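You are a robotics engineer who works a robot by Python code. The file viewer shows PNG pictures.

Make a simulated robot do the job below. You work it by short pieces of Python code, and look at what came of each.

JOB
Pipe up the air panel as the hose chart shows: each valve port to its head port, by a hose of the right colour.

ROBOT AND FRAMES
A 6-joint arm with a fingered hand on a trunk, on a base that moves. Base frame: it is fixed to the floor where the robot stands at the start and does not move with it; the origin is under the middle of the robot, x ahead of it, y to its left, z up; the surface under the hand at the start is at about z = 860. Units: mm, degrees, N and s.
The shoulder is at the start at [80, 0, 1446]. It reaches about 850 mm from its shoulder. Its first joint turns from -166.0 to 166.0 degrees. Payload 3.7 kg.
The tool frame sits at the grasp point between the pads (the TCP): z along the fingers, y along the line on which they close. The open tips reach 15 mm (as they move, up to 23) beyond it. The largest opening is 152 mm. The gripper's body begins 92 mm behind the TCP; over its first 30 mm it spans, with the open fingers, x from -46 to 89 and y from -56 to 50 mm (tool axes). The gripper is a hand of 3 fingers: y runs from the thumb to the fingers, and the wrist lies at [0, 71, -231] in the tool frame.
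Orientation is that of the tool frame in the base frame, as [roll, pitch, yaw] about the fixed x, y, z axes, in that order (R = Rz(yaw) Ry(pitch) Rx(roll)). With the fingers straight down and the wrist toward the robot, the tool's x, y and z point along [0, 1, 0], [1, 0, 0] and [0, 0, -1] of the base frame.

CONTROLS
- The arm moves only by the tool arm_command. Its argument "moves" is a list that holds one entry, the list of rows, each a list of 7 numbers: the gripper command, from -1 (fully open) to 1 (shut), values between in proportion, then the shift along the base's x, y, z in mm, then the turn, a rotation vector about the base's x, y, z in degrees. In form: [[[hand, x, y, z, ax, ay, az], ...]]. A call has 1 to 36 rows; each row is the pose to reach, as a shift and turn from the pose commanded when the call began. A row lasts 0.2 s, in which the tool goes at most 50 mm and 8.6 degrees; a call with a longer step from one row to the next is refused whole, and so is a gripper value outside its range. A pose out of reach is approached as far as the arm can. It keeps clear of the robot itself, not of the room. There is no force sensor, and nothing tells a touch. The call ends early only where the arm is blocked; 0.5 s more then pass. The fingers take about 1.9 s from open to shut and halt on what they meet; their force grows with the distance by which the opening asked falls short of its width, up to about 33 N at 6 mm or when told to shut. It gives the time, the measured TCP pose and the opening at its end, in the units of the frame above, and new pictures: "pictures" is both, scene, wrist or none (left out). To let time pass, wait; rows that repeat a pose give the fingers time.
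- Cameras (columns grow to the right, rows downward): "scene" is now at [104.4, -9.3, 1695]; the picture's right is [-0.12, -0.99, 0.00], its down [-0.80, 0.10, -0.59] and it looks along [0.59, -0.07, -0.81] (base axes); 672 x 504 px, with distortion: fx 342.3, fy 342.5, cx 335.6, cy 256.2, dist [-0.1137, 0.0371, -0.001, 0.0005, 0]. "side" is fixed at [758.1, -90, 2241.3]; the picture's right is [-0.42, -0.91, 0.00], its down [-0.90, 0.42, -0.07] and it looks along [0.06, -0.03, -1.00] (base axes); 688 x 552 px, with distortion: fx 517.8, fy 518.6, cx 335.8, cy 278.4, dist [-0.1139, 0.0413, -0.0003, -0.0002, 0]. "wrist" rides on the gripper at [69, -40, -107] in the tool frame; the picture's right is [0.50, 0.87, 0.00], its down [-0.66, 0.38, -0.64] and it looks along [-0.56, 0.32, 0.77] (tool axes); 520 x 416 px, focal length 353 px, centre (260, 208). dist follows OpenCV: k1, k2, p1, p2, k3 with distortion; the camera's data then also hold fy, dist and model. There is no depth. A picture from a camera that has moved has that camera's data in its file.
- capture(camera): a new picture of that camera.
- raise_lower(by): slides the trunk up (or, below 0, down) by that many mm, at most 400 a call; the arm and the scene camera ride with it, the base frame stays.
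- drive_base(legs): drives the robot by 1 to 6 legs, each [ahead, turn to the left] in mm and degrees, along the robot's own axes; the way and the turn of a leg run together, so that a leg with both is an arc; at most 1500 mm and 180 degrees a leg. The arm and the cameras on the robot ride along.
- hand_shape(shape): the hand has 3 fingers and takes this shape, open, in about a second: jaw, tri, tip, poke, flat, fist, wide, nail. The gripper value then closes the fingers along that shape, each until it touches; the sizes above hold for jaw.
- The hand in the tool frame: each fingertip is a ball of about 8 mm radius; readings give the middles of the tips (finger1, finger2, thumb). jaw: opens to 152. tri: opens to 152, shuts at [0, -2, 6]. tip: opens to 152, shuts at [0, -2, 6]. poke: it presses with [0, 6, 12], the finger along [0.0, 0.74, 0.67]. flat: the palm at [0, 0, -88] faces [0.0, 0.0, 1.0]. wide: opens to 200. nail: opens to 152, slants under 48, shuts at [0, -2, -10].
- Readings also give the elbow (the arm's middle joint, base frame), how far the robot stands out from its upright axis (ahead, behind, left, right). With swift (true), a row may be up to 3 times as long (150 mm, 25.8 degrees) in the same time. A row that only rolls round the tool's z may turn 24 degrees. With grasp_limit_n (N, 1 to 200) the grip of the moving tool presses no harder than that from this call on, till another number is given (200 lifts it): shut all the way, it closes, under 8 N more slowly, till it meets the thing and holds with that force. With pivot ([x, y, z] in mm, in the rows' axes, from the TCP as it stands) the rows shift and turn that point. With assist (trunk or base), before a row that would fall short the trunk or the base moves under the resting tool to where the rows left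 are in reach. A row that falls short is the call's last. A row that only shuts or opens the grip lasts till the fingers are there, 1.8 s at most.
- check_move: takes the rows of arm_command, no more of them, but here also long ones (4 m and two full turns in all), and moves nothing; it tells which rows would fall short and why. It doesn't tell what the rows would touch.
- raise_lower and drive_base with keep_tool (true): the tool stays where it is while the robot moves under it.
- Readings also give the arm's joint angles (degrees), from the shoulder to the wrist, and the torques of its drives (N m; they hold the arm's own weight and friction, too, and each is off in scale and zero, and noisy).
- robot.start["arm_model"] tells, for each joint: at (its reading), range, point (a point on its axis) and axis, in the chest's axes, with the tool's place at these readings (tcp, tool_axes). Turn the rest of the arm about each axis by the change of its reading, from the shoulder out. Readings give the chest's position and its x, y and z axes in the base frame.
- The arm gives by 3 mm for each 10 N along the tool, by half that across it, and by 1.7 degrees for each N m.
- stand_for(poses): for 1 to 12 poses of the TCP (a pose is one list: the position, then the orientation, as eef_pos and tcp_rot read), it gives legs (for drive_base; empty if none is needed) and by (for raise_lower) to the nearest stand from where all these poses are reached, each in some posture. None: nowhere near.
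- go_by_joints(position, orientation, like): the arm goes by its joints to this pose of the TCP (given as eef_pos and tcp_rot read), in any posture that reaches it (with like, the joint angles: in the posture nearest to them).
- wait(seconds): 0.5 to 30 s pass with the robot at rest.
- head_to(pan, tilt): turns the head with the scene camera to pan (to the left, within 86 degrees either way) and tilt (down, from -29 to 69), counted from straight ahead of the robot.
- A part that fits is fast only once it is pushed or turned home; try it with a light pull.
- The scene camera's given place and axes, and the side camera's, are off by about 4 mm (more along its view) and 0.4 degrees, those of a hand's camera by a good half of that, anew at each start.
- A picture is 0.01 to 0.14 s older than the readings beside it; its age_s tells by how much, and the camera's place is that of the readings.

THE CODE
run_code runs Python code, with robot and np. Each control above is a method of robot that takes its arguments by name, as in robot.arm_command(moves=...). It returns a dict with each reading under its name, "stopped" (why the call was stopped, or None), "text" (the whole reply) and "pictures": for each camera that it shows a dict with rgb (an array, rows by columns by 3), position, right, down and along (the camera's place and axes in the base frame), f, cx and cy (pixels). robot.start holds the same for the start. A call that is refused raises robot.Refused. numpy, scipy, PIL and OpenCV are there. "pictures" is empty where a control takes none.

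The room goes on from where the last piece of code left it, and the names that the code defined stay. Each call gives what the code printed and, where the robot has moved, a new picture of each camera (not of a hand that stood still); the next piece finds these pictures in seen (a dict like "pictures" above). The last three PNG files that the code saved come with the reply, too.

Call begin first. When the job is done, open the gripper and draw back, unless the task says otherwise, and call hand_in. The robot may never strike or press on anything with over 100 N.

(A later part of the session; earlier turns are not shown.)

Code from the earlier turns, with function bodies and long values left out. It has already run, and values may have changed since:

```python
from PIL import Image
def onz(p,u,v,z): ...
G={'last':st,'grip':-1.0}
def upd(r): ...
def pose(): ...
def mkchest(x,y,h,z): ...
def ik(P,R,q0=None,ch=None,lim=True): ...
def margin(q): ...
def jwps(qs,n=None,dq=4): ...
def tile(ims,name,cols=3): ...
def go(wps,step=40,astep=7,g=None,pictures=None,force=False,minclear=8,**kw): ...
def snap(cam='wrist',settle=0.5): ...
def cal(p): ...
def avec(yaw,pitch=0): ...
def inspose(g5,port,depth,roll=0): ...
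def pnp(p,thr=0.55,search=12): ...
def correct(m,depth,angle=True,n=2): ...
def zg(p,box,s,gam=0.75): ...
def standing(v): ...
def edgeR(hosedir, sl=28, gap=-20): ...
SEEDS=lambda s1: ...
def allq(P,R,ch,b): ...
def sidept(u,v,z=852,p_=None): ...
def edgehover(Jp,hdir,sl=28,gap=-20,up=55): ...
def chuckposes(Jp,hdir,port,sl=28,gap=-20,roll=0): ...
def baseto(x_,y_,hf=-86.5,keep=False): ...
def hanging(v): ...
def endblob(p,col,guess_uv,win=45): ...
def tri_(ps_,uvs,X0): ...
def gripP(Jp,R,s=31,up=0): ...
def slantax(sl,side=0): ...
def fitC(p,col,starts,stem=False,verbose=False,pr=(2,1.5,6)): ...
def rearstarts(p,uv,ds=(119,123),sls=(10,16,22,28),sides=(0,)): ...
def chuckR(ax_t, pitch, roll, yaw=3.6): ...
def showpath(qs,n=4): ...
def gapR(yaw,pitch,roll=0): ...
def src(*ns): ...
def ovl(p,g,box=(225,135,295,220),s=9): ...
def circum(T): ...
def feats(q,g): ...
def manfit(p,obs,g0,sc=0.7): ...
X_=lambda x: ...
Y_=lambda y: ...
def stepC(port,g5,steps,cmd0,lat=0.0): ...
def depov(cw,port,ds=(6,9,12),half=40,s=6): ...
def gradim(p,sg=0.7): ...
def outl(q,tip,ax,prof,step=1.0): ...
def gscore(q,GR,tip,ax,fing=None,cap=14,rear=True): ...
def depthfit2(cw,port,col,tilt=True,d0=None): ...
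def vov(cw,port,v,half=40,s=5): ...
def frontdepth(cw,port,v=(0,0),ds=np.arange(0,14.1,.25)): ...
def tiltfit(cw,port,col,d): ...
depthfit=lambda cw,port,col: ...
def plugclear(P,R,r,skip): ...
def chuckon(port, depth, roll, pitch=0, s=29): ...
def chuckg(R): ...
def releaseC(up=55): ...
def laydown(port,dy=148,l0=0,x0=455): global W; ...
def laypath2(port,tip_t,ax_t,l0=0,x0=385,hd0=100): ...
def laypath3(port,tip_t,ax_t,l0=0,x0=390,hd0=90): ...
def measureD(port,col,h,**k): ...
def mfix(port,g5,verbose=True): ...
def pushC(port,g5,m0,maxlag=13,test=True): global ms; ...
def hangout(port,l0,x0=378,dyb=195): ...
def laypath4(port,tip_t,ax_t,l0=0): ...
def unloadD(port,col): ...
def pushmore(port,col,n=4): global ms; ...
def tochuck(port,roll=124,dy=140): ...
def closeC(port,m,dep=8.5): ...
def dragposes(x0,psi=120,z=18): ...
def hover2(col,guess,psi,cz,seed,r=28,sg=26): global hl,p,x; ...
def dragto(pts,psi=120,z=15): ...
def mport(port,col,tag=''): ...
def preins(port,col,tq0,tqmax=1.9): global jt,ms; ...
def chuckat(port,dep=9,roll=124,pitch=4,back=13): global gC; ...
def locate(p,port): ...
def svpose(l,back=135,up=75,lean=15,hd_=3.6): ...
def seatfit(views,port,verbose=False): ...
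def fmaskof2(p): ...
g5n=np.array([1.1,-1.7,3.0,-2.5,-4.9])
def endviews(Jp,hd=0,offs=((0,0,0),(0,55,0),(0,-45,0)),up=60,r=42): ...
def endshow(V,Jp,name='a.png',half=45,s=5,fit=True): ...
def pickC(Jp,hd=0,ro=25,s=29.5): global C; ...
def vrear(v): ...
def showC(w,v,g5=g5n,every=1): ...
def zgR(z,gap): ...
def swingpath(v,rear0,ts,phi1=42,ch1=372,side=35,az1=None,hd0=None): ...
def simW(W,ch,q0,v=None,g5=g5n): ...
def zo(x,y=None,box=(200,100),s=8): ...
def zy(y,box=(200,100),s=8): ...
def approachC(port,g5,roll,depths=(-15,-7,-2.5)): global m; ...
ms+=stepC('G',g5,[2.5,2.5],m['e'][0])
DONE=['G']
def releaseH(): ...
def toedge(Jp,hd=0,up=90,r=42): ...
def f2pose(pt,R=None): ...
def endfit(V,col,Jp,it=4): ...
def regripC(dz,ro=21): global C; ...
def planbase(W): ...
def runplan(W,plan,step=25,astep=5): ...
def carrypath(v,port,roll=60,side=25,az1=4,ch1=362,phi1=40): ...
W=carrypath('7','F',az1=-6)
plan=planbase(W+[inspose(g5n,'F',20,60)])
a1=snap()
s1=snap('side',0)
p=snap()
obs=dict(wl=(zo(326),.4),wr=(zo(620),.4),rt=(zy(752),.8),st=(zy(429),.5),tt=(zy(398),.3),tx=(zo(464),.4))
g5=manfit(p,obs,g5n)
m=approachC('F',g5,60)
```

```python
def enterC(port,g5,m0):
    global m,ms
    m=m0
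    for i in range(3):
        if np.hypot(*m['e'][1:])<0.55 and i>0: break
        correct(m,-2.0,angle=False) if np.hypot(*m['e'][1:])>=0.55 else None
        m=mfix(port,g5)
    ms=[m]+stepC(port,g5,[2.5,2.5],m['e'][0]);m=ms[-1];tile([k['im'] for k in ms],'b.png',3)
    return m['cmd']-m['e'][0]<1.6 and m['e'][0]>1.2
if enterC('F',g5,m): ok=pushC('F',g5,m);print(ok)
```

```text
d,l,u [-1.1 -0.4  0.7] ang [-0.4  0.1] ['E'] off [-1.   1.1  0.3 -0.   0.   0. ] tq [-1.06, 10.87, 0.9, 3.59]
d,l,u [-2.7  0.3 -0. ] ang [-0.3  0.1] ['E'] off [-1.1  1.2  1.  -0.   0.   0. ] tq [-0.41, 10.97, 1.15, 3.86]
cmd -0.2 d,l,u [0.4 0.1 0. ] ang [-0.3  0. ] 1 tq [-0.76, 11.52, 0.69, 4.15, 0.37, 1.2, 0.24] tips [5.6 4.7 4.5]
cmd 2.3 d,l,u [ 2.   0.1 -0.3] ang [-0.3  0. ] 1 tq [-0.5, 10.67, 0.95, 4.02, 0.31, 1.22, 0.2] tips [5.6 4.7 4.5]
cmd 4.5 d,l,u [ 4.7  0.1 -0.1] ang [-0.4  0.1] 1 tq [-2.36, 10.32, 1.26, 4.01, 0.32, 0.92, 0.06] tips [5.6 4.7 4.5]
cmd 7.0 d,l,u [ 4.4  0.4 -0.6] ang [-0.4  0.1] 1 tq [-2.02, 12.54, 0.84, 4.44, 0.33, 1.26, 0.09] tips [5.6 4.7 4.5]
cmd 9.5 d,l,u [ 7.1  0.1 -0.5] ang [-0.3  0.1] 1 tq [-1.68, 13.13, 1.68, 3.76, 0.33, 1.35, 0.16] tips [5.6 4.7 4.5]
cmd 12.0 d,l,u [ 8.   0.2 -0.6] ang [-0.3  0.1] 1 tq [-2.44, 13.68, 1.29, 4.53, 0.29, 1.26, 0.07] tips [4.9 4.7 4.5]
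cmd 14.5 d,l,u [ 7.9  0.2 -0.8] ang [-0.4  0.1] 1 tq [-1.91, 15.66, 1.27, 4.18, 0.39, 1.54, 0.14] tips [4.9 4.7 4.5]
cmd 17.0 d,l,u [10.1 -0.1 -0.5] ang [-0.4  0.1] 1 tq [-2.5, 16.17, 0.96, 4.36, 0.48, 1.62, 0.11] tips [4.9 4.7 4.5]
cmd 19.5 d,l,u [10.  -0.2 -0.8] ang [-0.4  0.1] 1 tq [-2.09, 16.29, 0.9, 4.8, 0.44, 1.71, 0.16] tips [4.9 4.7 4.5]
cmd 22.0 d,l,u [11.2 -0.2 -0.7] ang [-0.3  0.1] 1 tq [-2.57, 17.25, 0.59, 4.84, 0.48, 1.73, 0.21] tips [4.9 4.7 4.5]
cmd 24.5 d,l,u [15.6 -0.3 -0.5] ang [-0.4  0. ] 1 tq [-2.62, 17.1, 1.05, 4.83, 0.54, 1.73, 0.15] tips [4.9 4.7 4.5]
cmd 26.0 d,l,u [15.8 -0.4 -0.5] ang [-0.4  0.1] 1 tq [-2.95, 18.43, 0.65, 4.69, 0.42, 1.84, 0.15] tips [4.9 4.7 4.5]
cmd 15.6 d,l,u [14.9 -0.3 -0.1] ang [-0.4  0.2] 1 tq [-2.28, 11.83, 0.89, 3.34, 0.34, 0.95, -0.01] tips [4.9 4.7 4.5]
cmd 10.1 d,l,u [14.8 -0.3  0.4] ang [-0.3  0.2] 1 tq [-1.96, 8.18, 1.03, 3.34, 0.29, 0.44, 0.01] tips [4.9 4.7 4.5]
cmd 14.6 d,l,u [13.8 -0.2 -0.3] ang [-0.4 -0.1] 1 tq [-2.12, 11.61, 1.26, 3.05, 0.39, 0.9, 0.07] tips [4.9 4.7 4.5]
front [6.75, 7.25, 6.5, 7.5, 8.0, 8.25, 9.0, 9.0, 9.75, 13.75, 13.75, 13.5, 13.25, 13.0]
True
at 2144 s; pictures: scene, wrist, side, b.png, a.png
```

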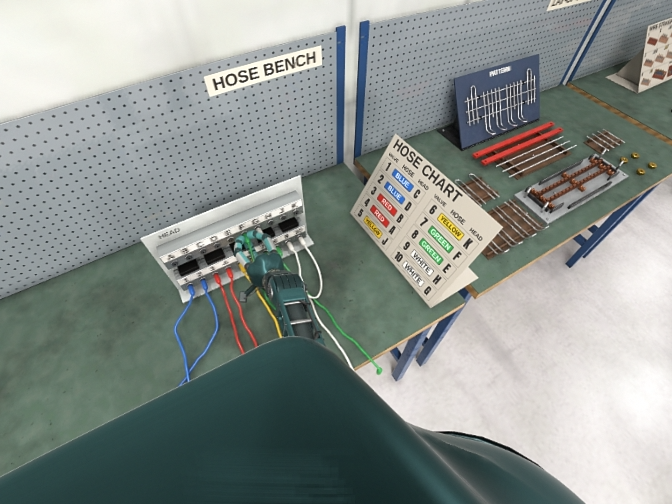

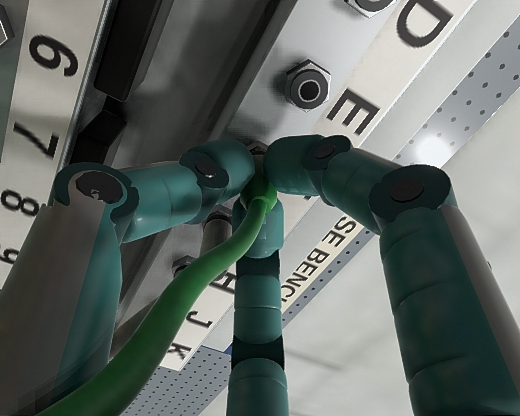

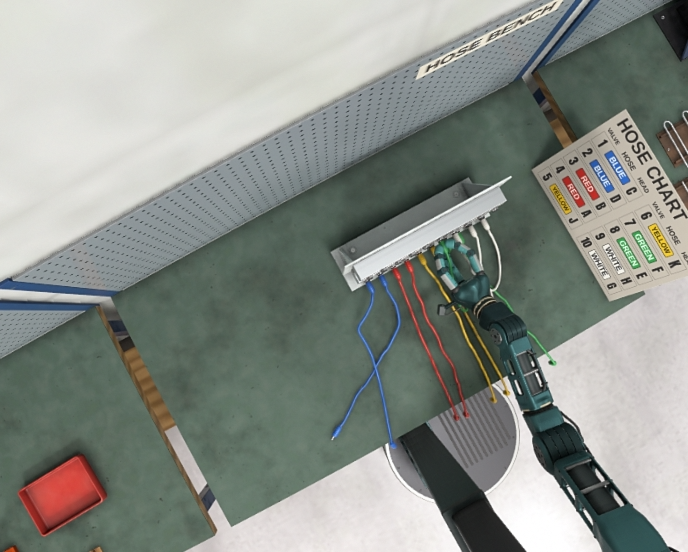

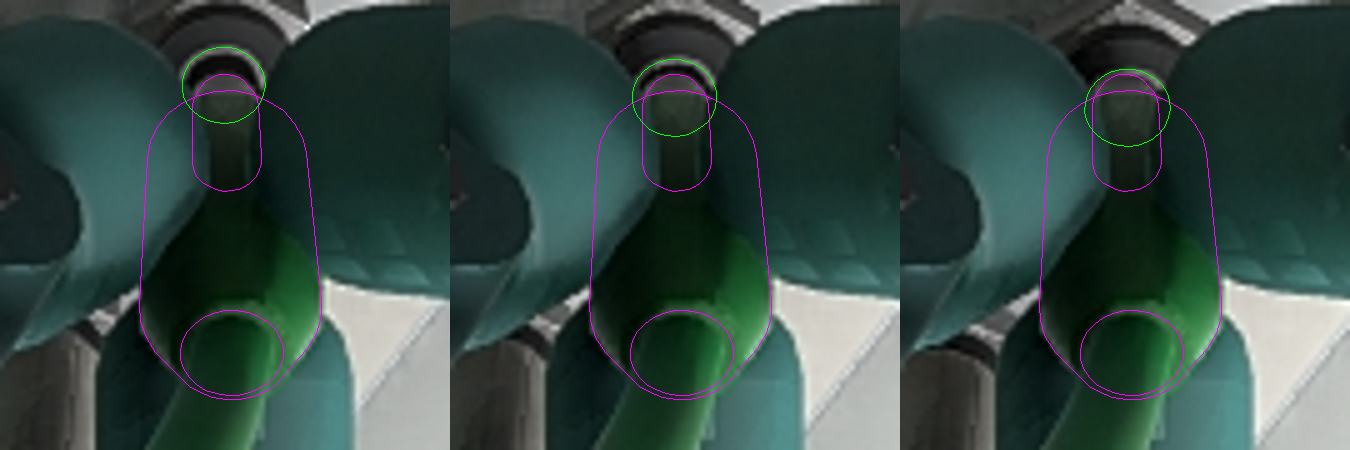

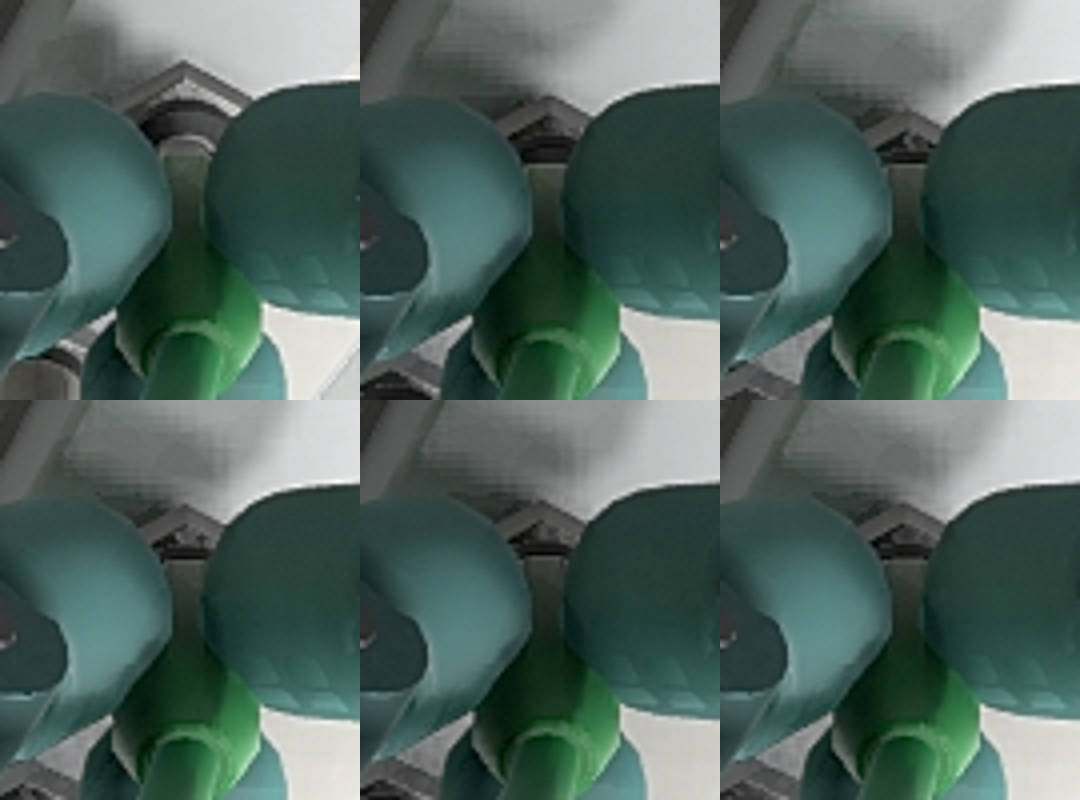

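```python
DONE.append('F');releaseH()
def totail(y,x=378,hd=0):
    q0=np.array(G['last']['joint angles'],float)
    go(jwps([[-82,-22,0,130,15,-60,30]],dq=5),step=45,astep=8,minclear=20)
    bx,by,h=G['last']['robot x, y, heading'];d=(y+30-by)/np.sin(np.radians(h))
    if abs(d)>12:
        legs=[[float(d),0]] if abs(h+86.3)<0.8 else [[0,float(-86.3-h)],[float(d),0]]
        r=upd(robot.drive_base(legs=legs));assert not r['stopped'],r['stopped']
    print('base',G['last']['robot x, y, heading']);toedge([x,y,856],hd,up=70);return cal(snap())
p=totail(-567,385)
```

```text
base [145.3, -535.6, -86.2]
[-72. -33.   0. 117.  57. -62.  73.] {'margin': 18.7, 'err': 0.0, 'maxjump': 4.3, 'q': array([-71.52, -32.77,   0.  , 117.33,  57.02, -62.29,  73.01]), 'clear': (48.7, 'table', 'f2tip')}
at 2158 s; pictures: scene, wrist, side, a.png
```

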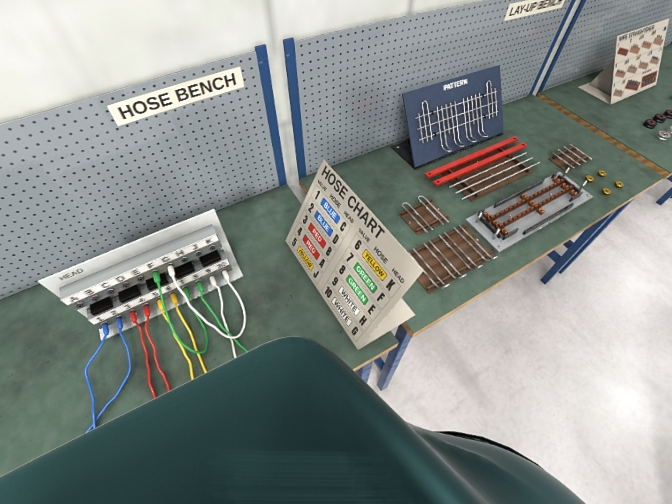

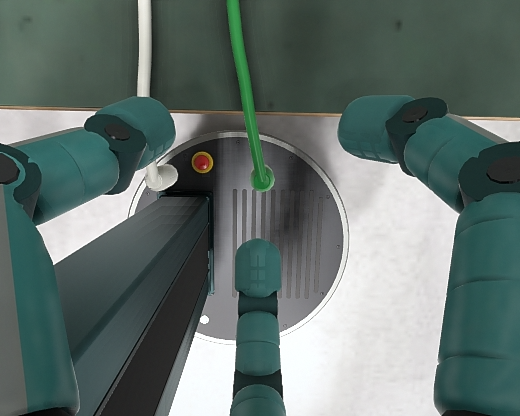

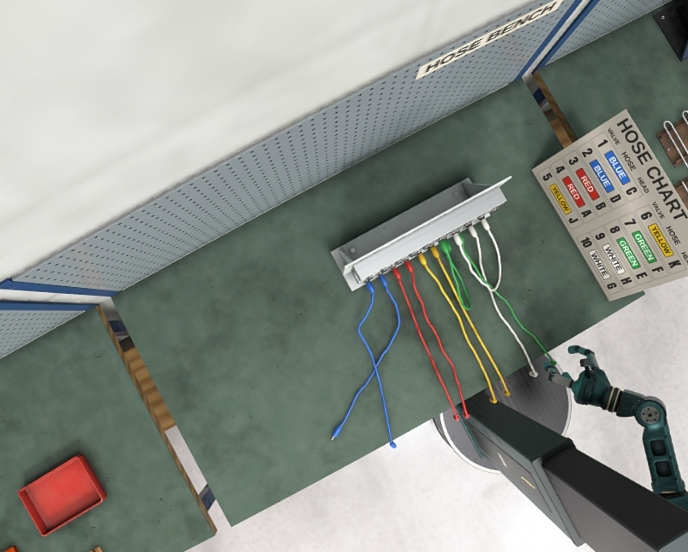

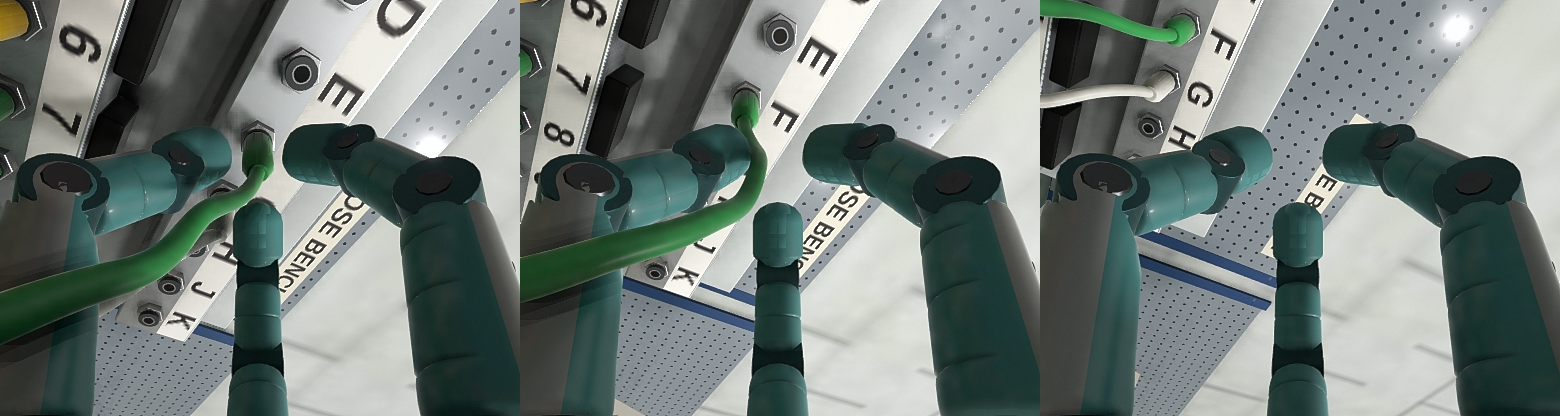

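```python
Jp=onz(p,263,183,856);print(Jp)
V=endviews(Jp,hd=0,offs=((0,-25,0),(0,50,0),(0,0,0)));Jp=endfit(V,'green',Jp);Image.open('a.png').save('b.png')
pickC(Jp,hd=8,ro=24,s=27)
```

```text
[ 378.65 -571.01  856.  ]
-> [ 379.4 -570.5  859.7] [-0.8  0.  -0.4 -1.3  1.3  1.2]
-> [ 379.6 -570.4  860.2] [-0.8  0.1 -0.4 -1.2  1.2  1.1]
-> [ 379.6 -570.4  860.3] [-0.8  0.1 -0.4 -1.2  1.3  1.1]
-> [ 379.6 -570.4  860.3] [-0.8  0.1 -0.4 -1.2  1.3  1.1]
5 [[11.8, 6.7, 5.4], [-10.5, 7.4, 6.1], [0.4, -12.0, 5.3]] 9.7
10 [[11.8, 6.7, 5.4], [-10.2, 5.9, 6.2], [0.4, -12.0, 5.3]] 10.1
18 [[10.8, 6.8, 4.8], [-10.8, 5.4, 5.3], [0.4, -10.7, 6.2]] 10.0
at 2170 s; pictures: scene, wrist, side, b.png, a.png
```

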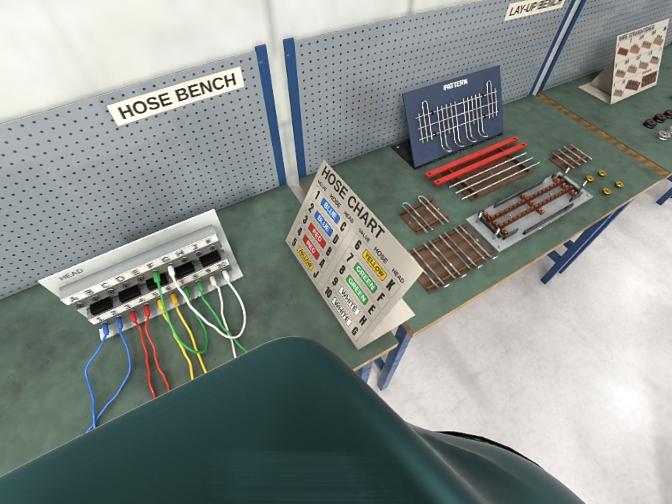

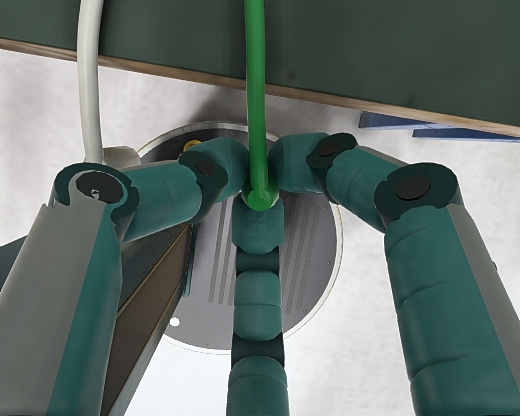

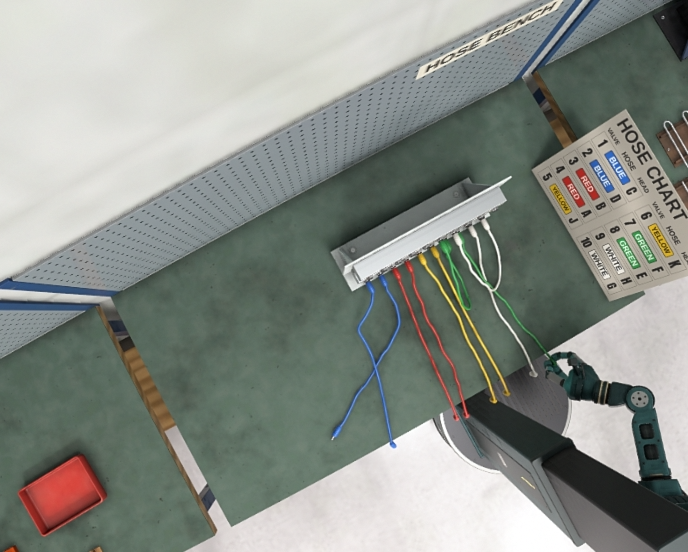

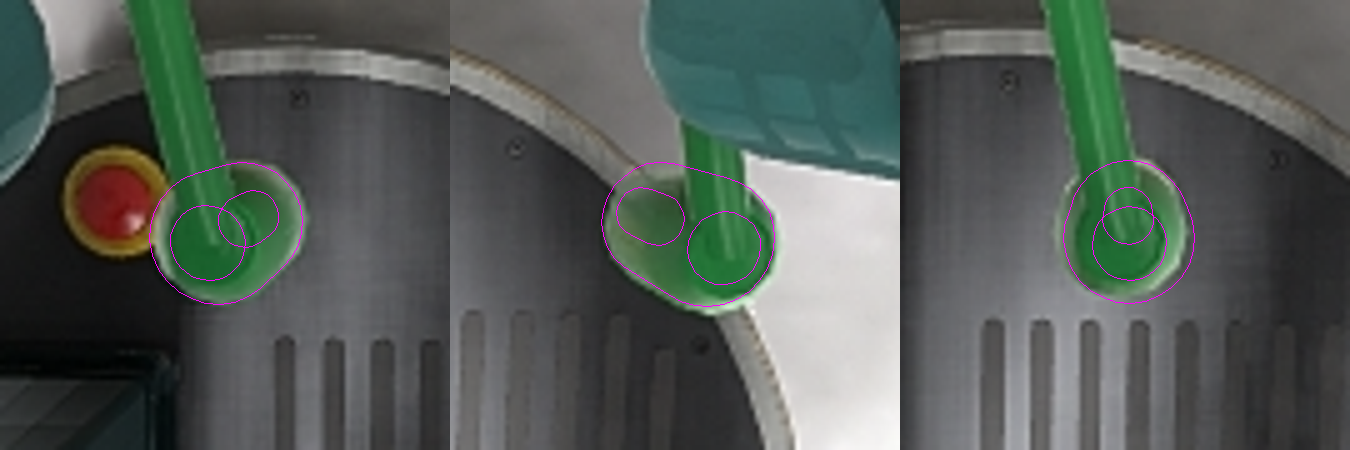

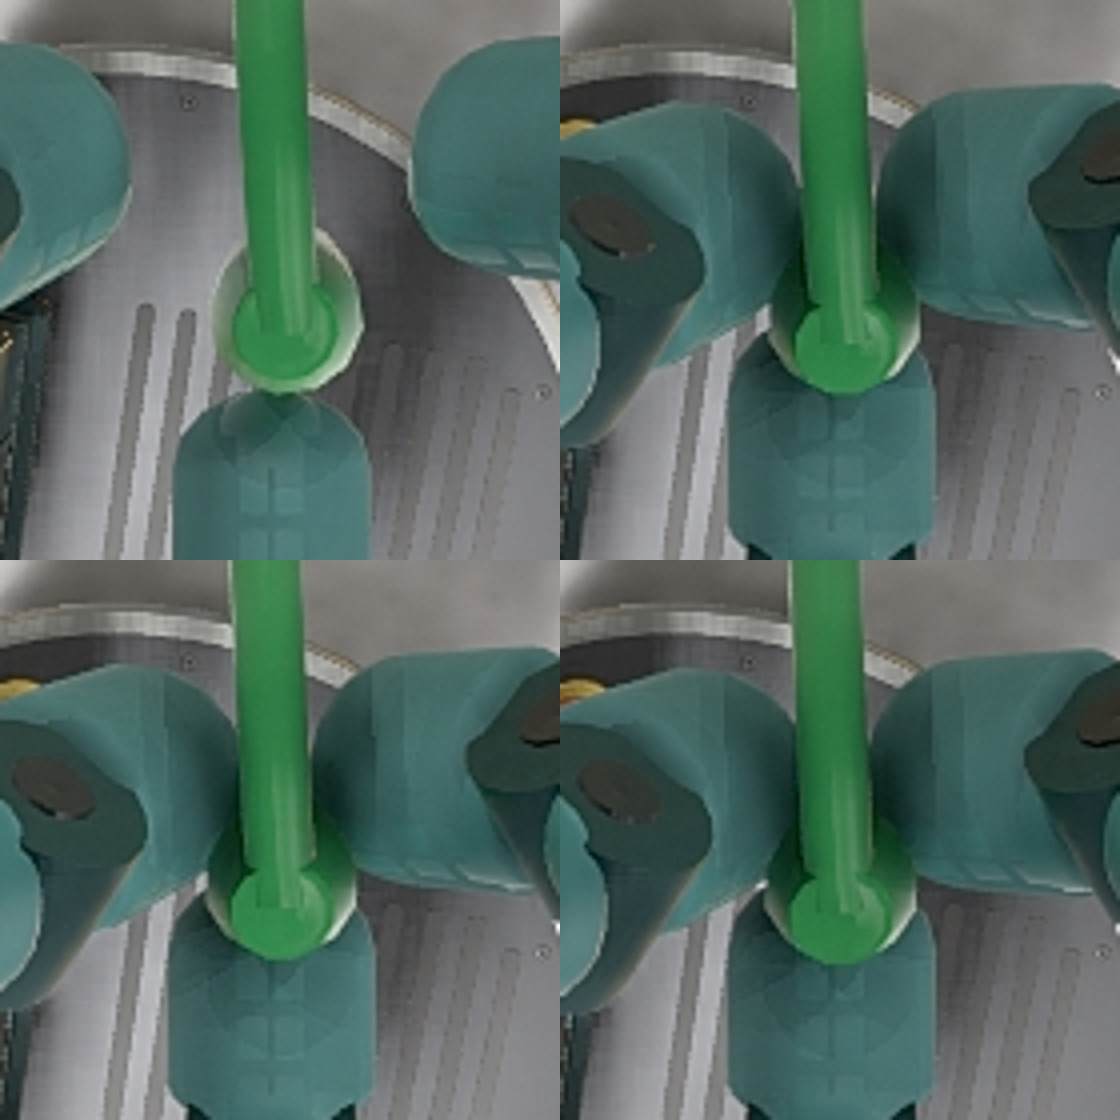

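```python
def carryC(v,port,roll=60,upto=None,**k):
    global W,p
    W=carrypath(v,port,roll,**k);plan=planbase(W+[inspose(g5n,port,20,roll)]);print(plan)
    n=len(W) if upto is None else upto
    runplan(W[:13],[(s,i,min(j,13)) for s,i,j in plan if i<13]);a1=snap();s1=snap('side',0)
    rest=[(s,i,min(j,n)) for s,i,j in plan if j>13];s0=[s for s,i,j in plan if i<13][-1]
    runplan(W[:n],[(s-s0,max(i,12),j) for s,i,j in rest],step=20);p=snap()
    tile([a1['rgb'],s1['rgb'][130:546,168:688]],'b.png',2)
    Image.fromarray(zg(p,(200,100,320,230),8)).save('a.png');r_=pnp(p);print(p['tips'],r_[1:],G['last']['robot x, y, heading'])
    if len(r_[1])>=2: G['off']=r_[2][:3]
carryC('8','E',az1=-6)
```

```text
[(0, 0, 5), (np.int64(-130), 4, 9), (np.int64(-180), 8, 17)]
[[ 11.    6.    4.8]
 [-10.2   5.9   4.6]
 [  0.4 -10.7   6.2]] (['D', 'E', 'J', 'K'], array([ 0.39,  0.38,  1.84,  0.05, -0.01,  0.05]), 0.027140046220640247) [130.9, -354.8, -86.0]
at 2192 s; pictures: scene, wrist, side, b.png, a.png
```

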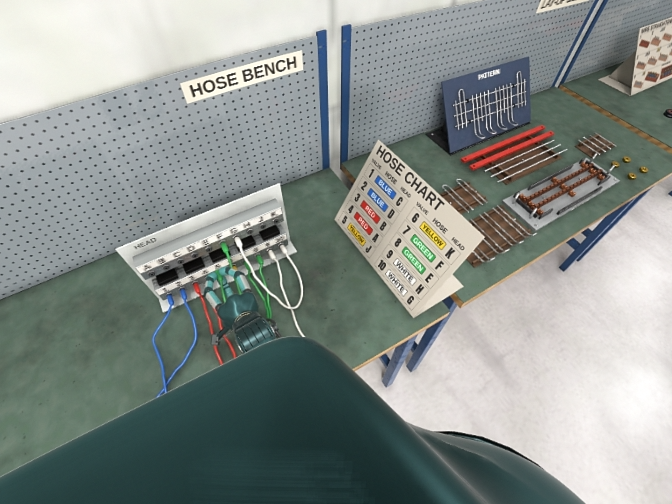

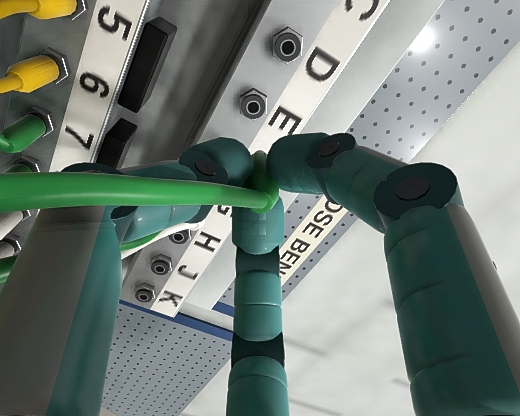

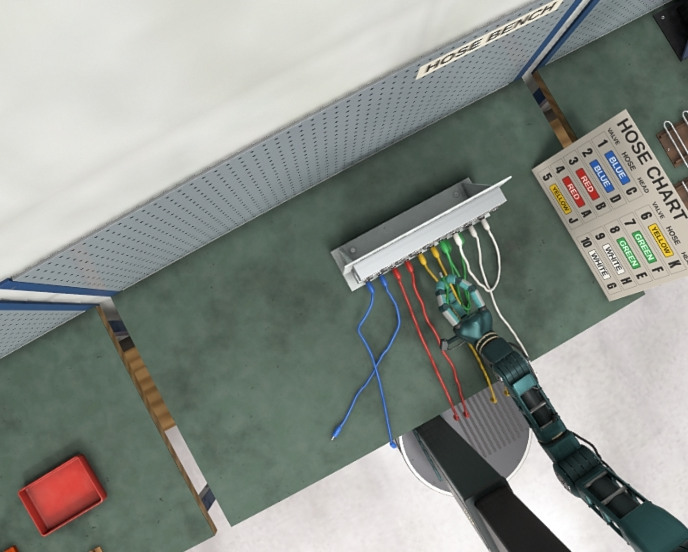

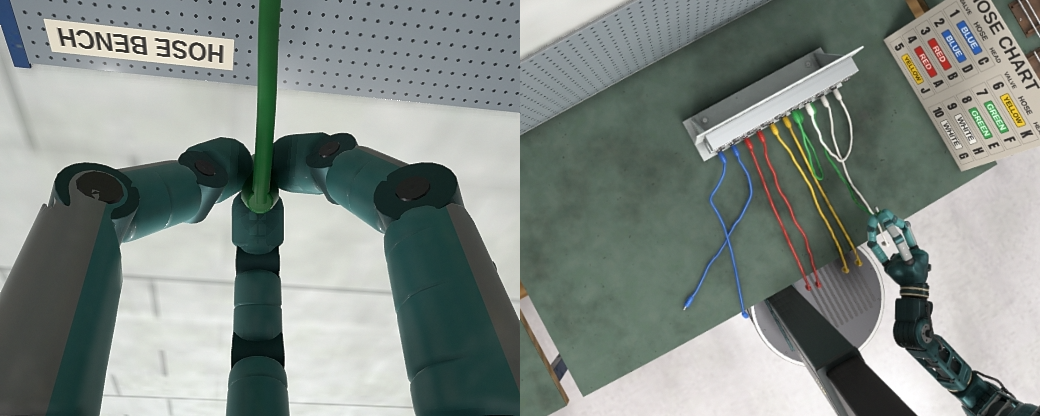

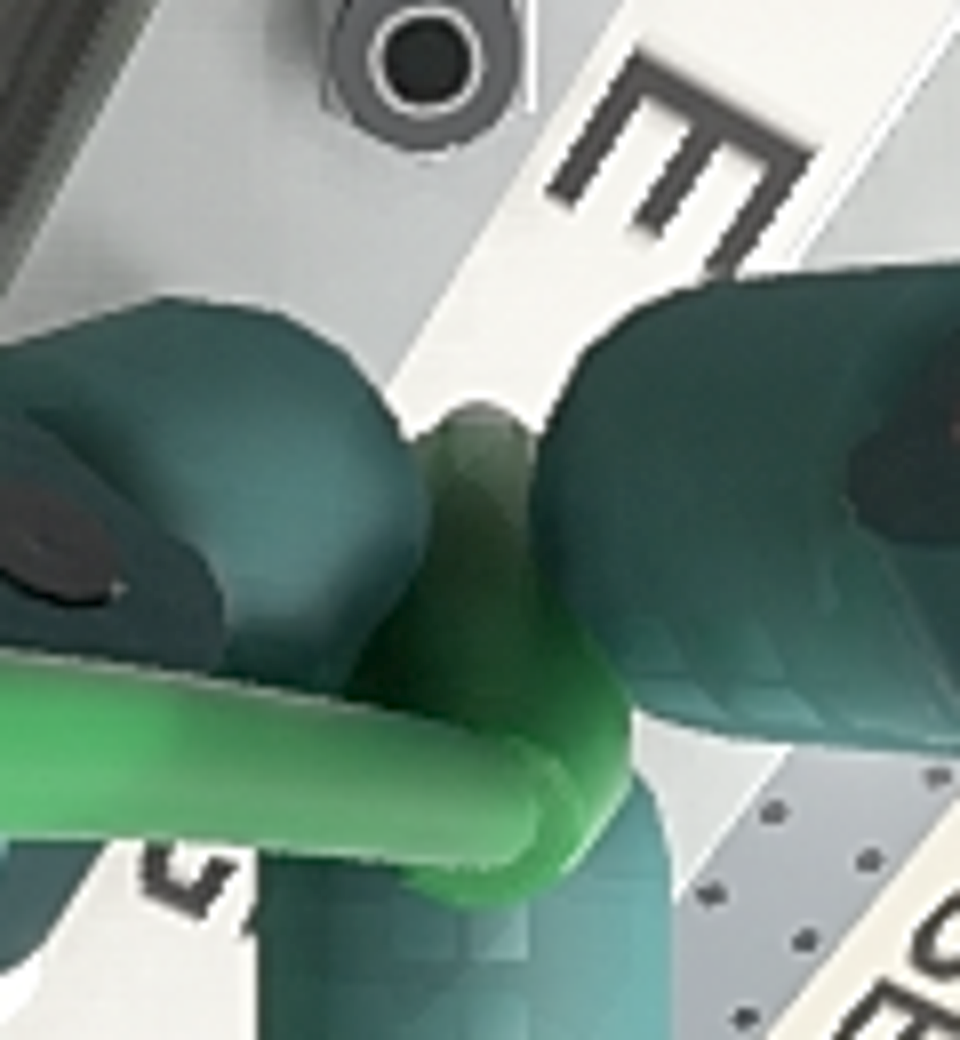

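```python
obs=dict(wr=(zo(633),.4),rr=(zo(586),.7),rb=(zy(906),.4),st=(zy(424),.6),tt=(zy(400),.3),tx=(zo(480),.4))
g5=manfit(p,obs,g5n);print(g5)
Image.fromarray(ovl(p,g5,(220,135,300,225),8)).save('c.png')
m=approachC('E',g5,60)
```

```text
cc [0.42 0.97 5.15] res [ 0.   0.3  0.1 -0.8  0.2  0.1  0.8  0.7  0. ] tip (array([-3.09,  2.  , 34.5 ]), array([-0.1 ,  0.05,  0.99])) sd [0.52 0.34 1.04] [0.4 0.4]
[-0.12  0.42  4.69 -3.02 -5.68]
d,l,u [-30.    0.   -0.6] ang [-0.2  0.1] ['D', 'E', 'J', 'K'] off [-0.6  0.9  1.9 -0.  -0.  -0. ] tq [-0.59, 9.95, 1.06, 4.6]
d,l,u [-14.1   0.1  -0.3] ang [-0.2  0.2] ['D', 'E', 'K'] off [-0.6  0.3  0.9 -0.   0.  -0.1] tq [-0.45, 9.9, 1.4, 4.01]
d,l,u [-7.9 -0.4  0.2] ang [-0.2  0.3] ['D', 'E'] off [-0.8  2.1  0.4 -0.1  0.  -0. ] tq [-0.43, 10.0, 0.9, 4.36]
d,l,u [-1.4  0.5 -0.4] ang [-0.2  0.3] ['D'] off [-0.6  1.6  1.   0.  -0.   0. ] tq [-0.59, 10.96, 0.77, 3.83]
at 2197 s; pictures: scene, wrist, side, c.png, a.png
```

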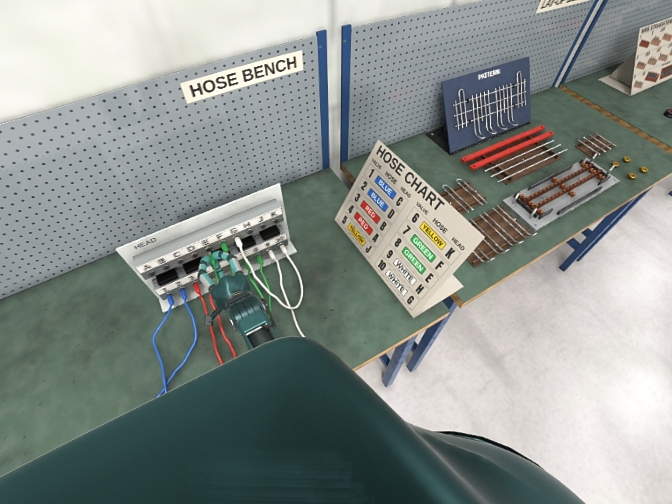

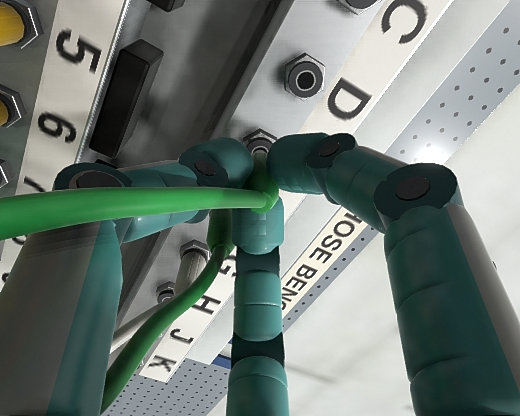

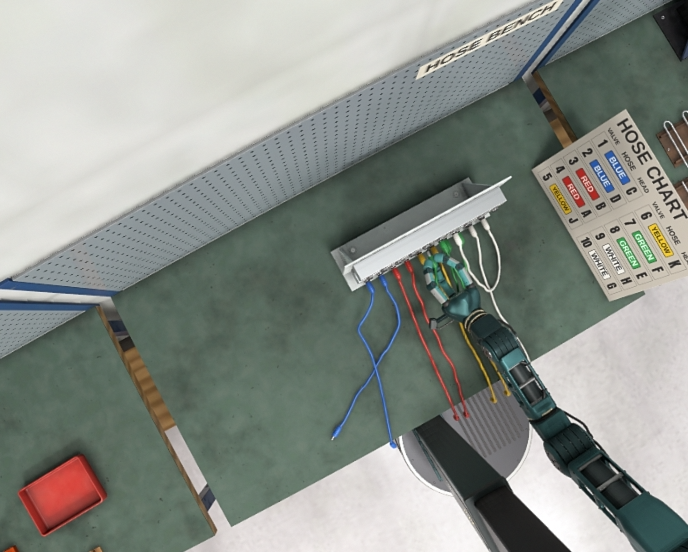

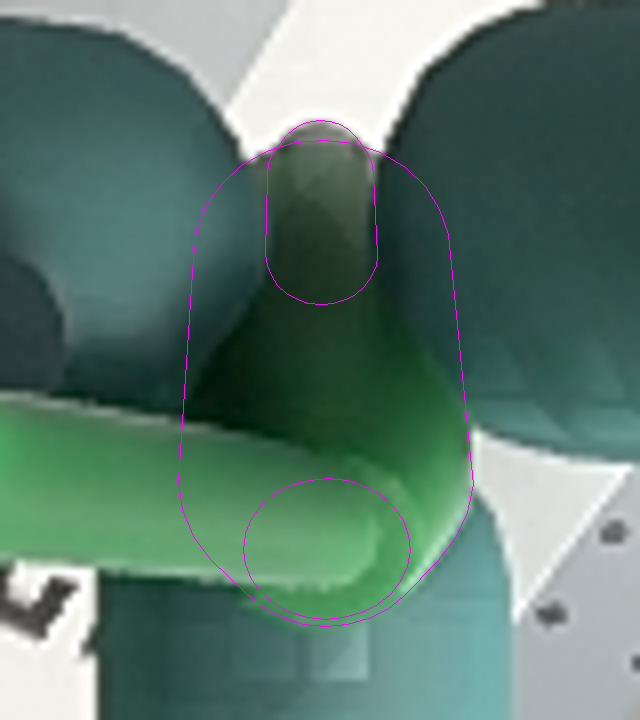

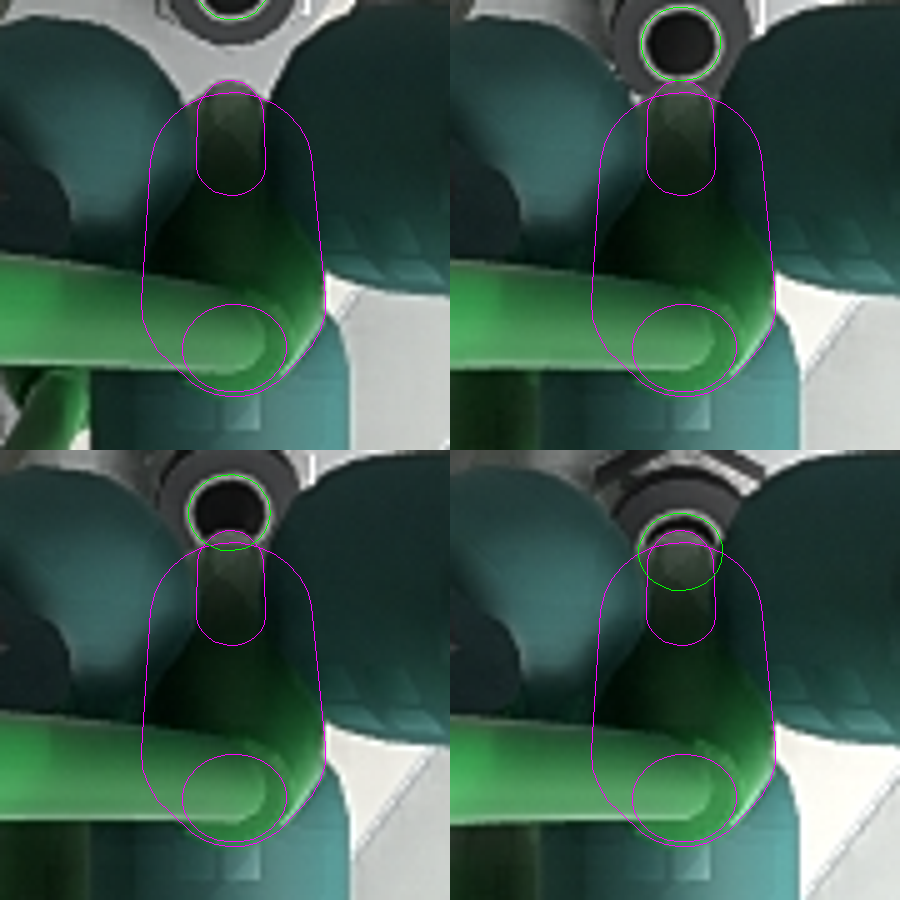

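```python
if enterC('E',g5,m): ok=pushC('E',g5,m);print(ok)
```

```text
d,l,u [-3.2 -0.4  0. ] ang [-0.2  0.2] ['D', 'E'] off [-0.4  0.8  1.6 -0.2 -0.  -0. ] tq [-0.58, 10.95, 1.09, 3.95]
cmd -0.7 d,l,u [-2.   0.  -0.5] ang [-0.2  0.3] 1 tq [-0.52, 10.69, 0.81, 3.68, 0.08, 1.35, 0.23] tips [4.8 4.6 4.4]
cmd 1.8 d,l,u [ 0.9 -0.1  0.4] ang [-0.1  0.3] 1 tq [-0.61, 10.33, 0.72, 4.02, 0.06, 1.25, 0.23] tips [4.8 4.6 4.4]
at 2200 s; pictures: scene, wrist, side, b.png
```

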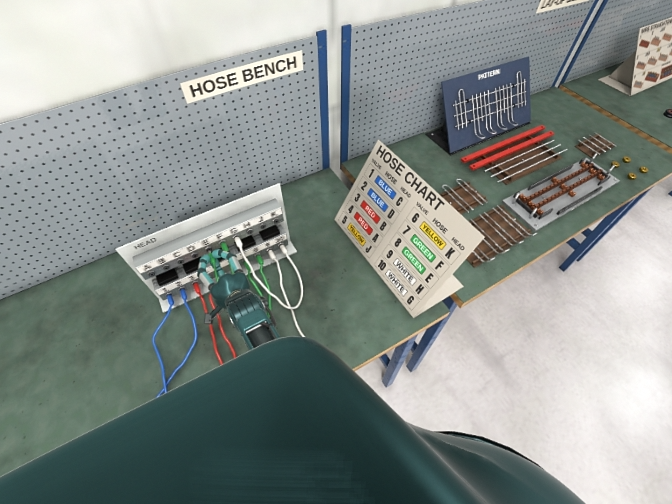

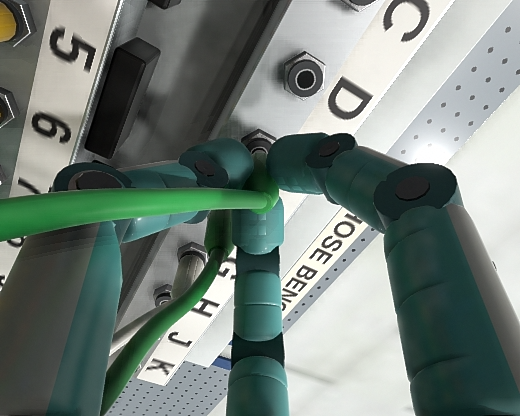

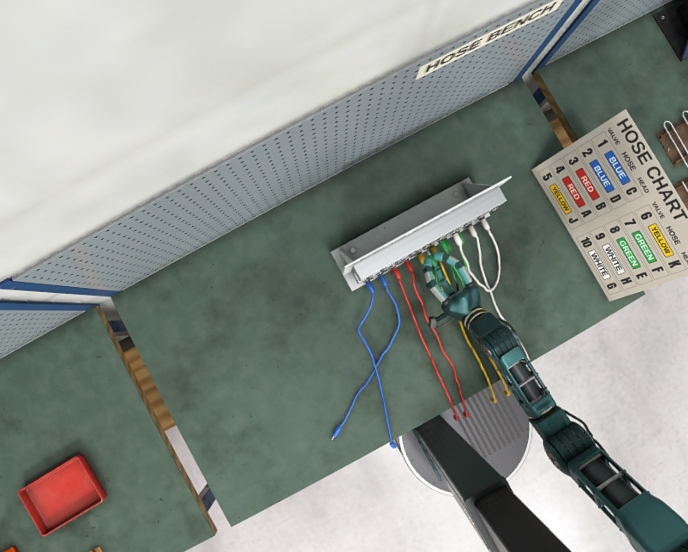

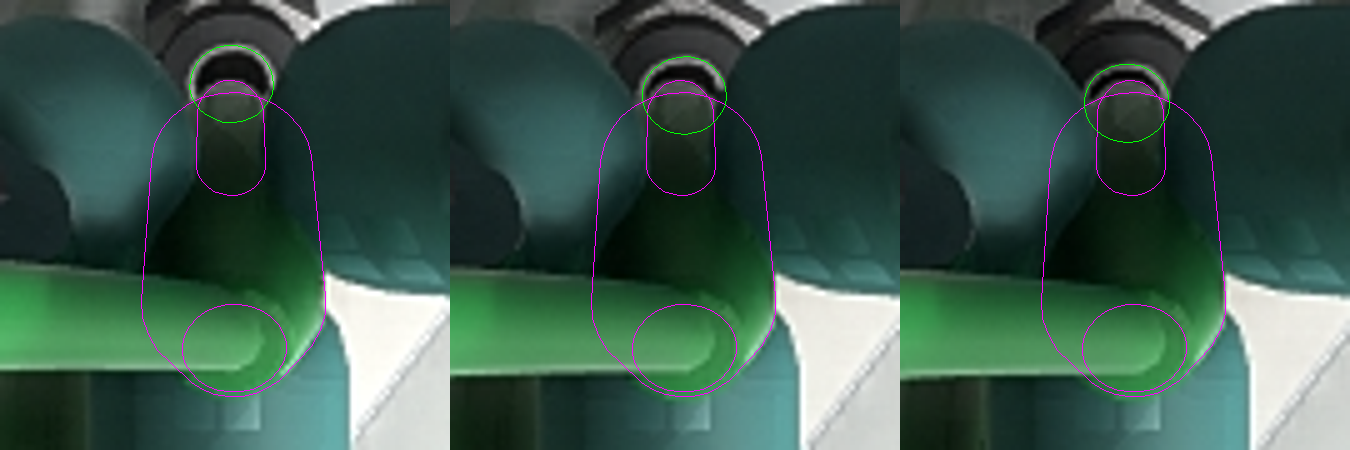

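```python
m=stepC('E',g5,[2.5],1.8)[0]
if m['e'][0]>2.3: ok=pushC('E',g5,m);print(ok)
```

```text
cmd 4.3 d,l,u [ 4.9 -0.3  0.1] ang [-0.2  0.3] 1 tq [-1.07, 10.97, 1.01, 4.2, 0.14, 1.35, 0.23] tips [4.8 4.6 4.4]
cmd 7.4 d,l,u [ 6.3 -0.5  0.3] ang [-0.2  0.4] 2 tq [-1.81, 10.64, 0.91, 3.17, 0.17, 1.07, 0.1] tips [4.8 4.6 4.4]
cmd 9.9 d,l,u [ 7.7 -0.4  0.4] ang [-0.3  0.4] 2 tq [-1.5, 11.94, 1.19, 3.87, 0.2, 1.17, 0.1] tips [4.8 4.6 4.4]
cmd 12.4 d,l,u [ 9.4 -0.6  0.4] ang [-0.2  0.3] 1 tq [-1.83, 13.11, 1.17, 4.47, 0.06, 1.41, 0.07] tips [4.8 4.6 4.4]
cmd 14.9 d,l,u [11.5 -0.8  0.6] ang [-0.2  0.3] 1 tq [-1.29, 14.1, 1.22, 3.48, 0.21, 1.44, 0.03] tips [4.8 4.6 4.4]
cmd 17.4 d,l,u [12.  -0.7  0.3] ang [-0.1  0.2] 1 tq [-2.0, 15.22, 0.9, 4.0, 0.15, 1.6, 0.07] tips [4.8 4.6 4.4]
cmd 19.9 d,l,u [11.2 -0.5 -0.2] ang [-0.2  0.3] 1 tq [-2.18, 16.32, 0.8, 4.34, 0.16, 1.78, 0.1] tips [4.8 4.6 4.4]
cmd 22.4 d,l,u [12.9 -0.9  0. ] ang [-0.1  0.3] 1 tq [-1.64, 16.59, 1.11, 3.82, 0.24, 1.92, 0.2] tips [4.8 4.6 4.4]
cmd 24.9 d,l,u [13.1 -0.8 -0.2] ang [-0.1  0.2] 1 tq [-1.14, 18.9, 0.51, 5.36, 0.27, 1.96, 0.2] tips [4.8 4.2 4.4]
cmd 27.4 d,l,u [14.1 -0.9 -0.2] ang [-0.1  0.3] 2 tq [-1.94, 18.69, 0.97, 5.29, 0.2, 2.03, 0.11] tips [4.8 4.2 4.4]
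front [6.5, 6.0, 7.0, 7.5, 9.0, 9.5, 9.0, 9.75, 10.0, 10.25]
False
at 2210 s; pictures: scene, wrist, side, a.png
```

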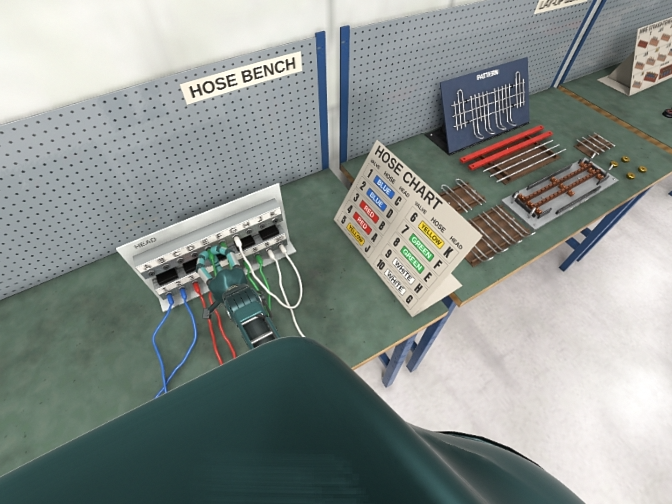

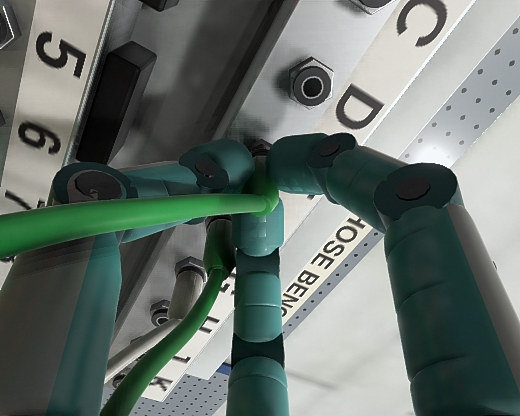

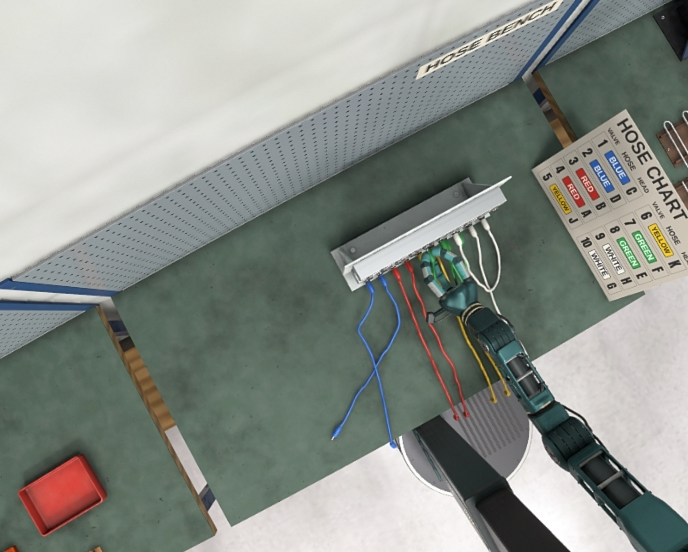

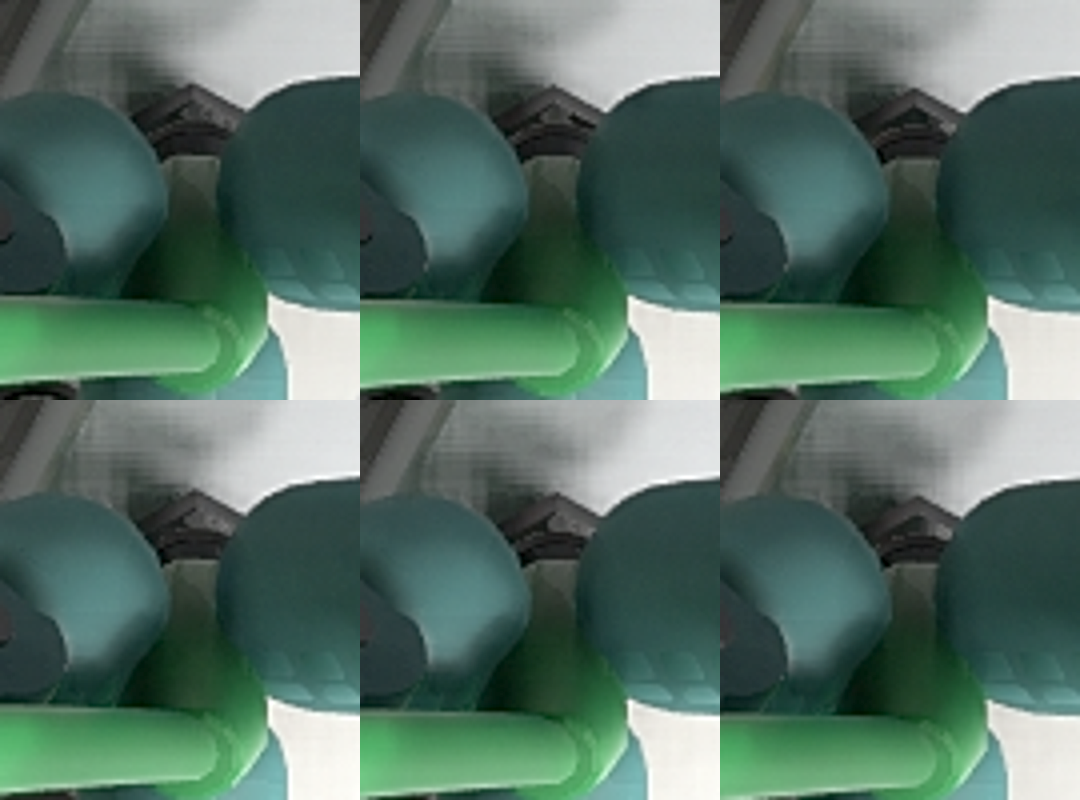

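```python
cmd=27.4
for i in range(3):
    mm=stepC('E',g5,[1.5],cmd)[0];cmd=mm['cmd'];f_=frontdepth(mm['cw'],'E');print(f_)
    if f_[0]>12: break
tile([zg(mm['p'],(212,115,302,215),6)],'a.png',1)
```

```text
cmd 28.9 d,l,u [18.1 -1.   0. ] ang [-0.2  0.3] 2 tq [-1.88, 17.65, 0.79, 4.44, 0.25, 1.81, 0.14] tips [4.8 4.2 4.4]
(13.75, 18.0)
at 2211 s; pictures: scene, wrist, side, a.png
```

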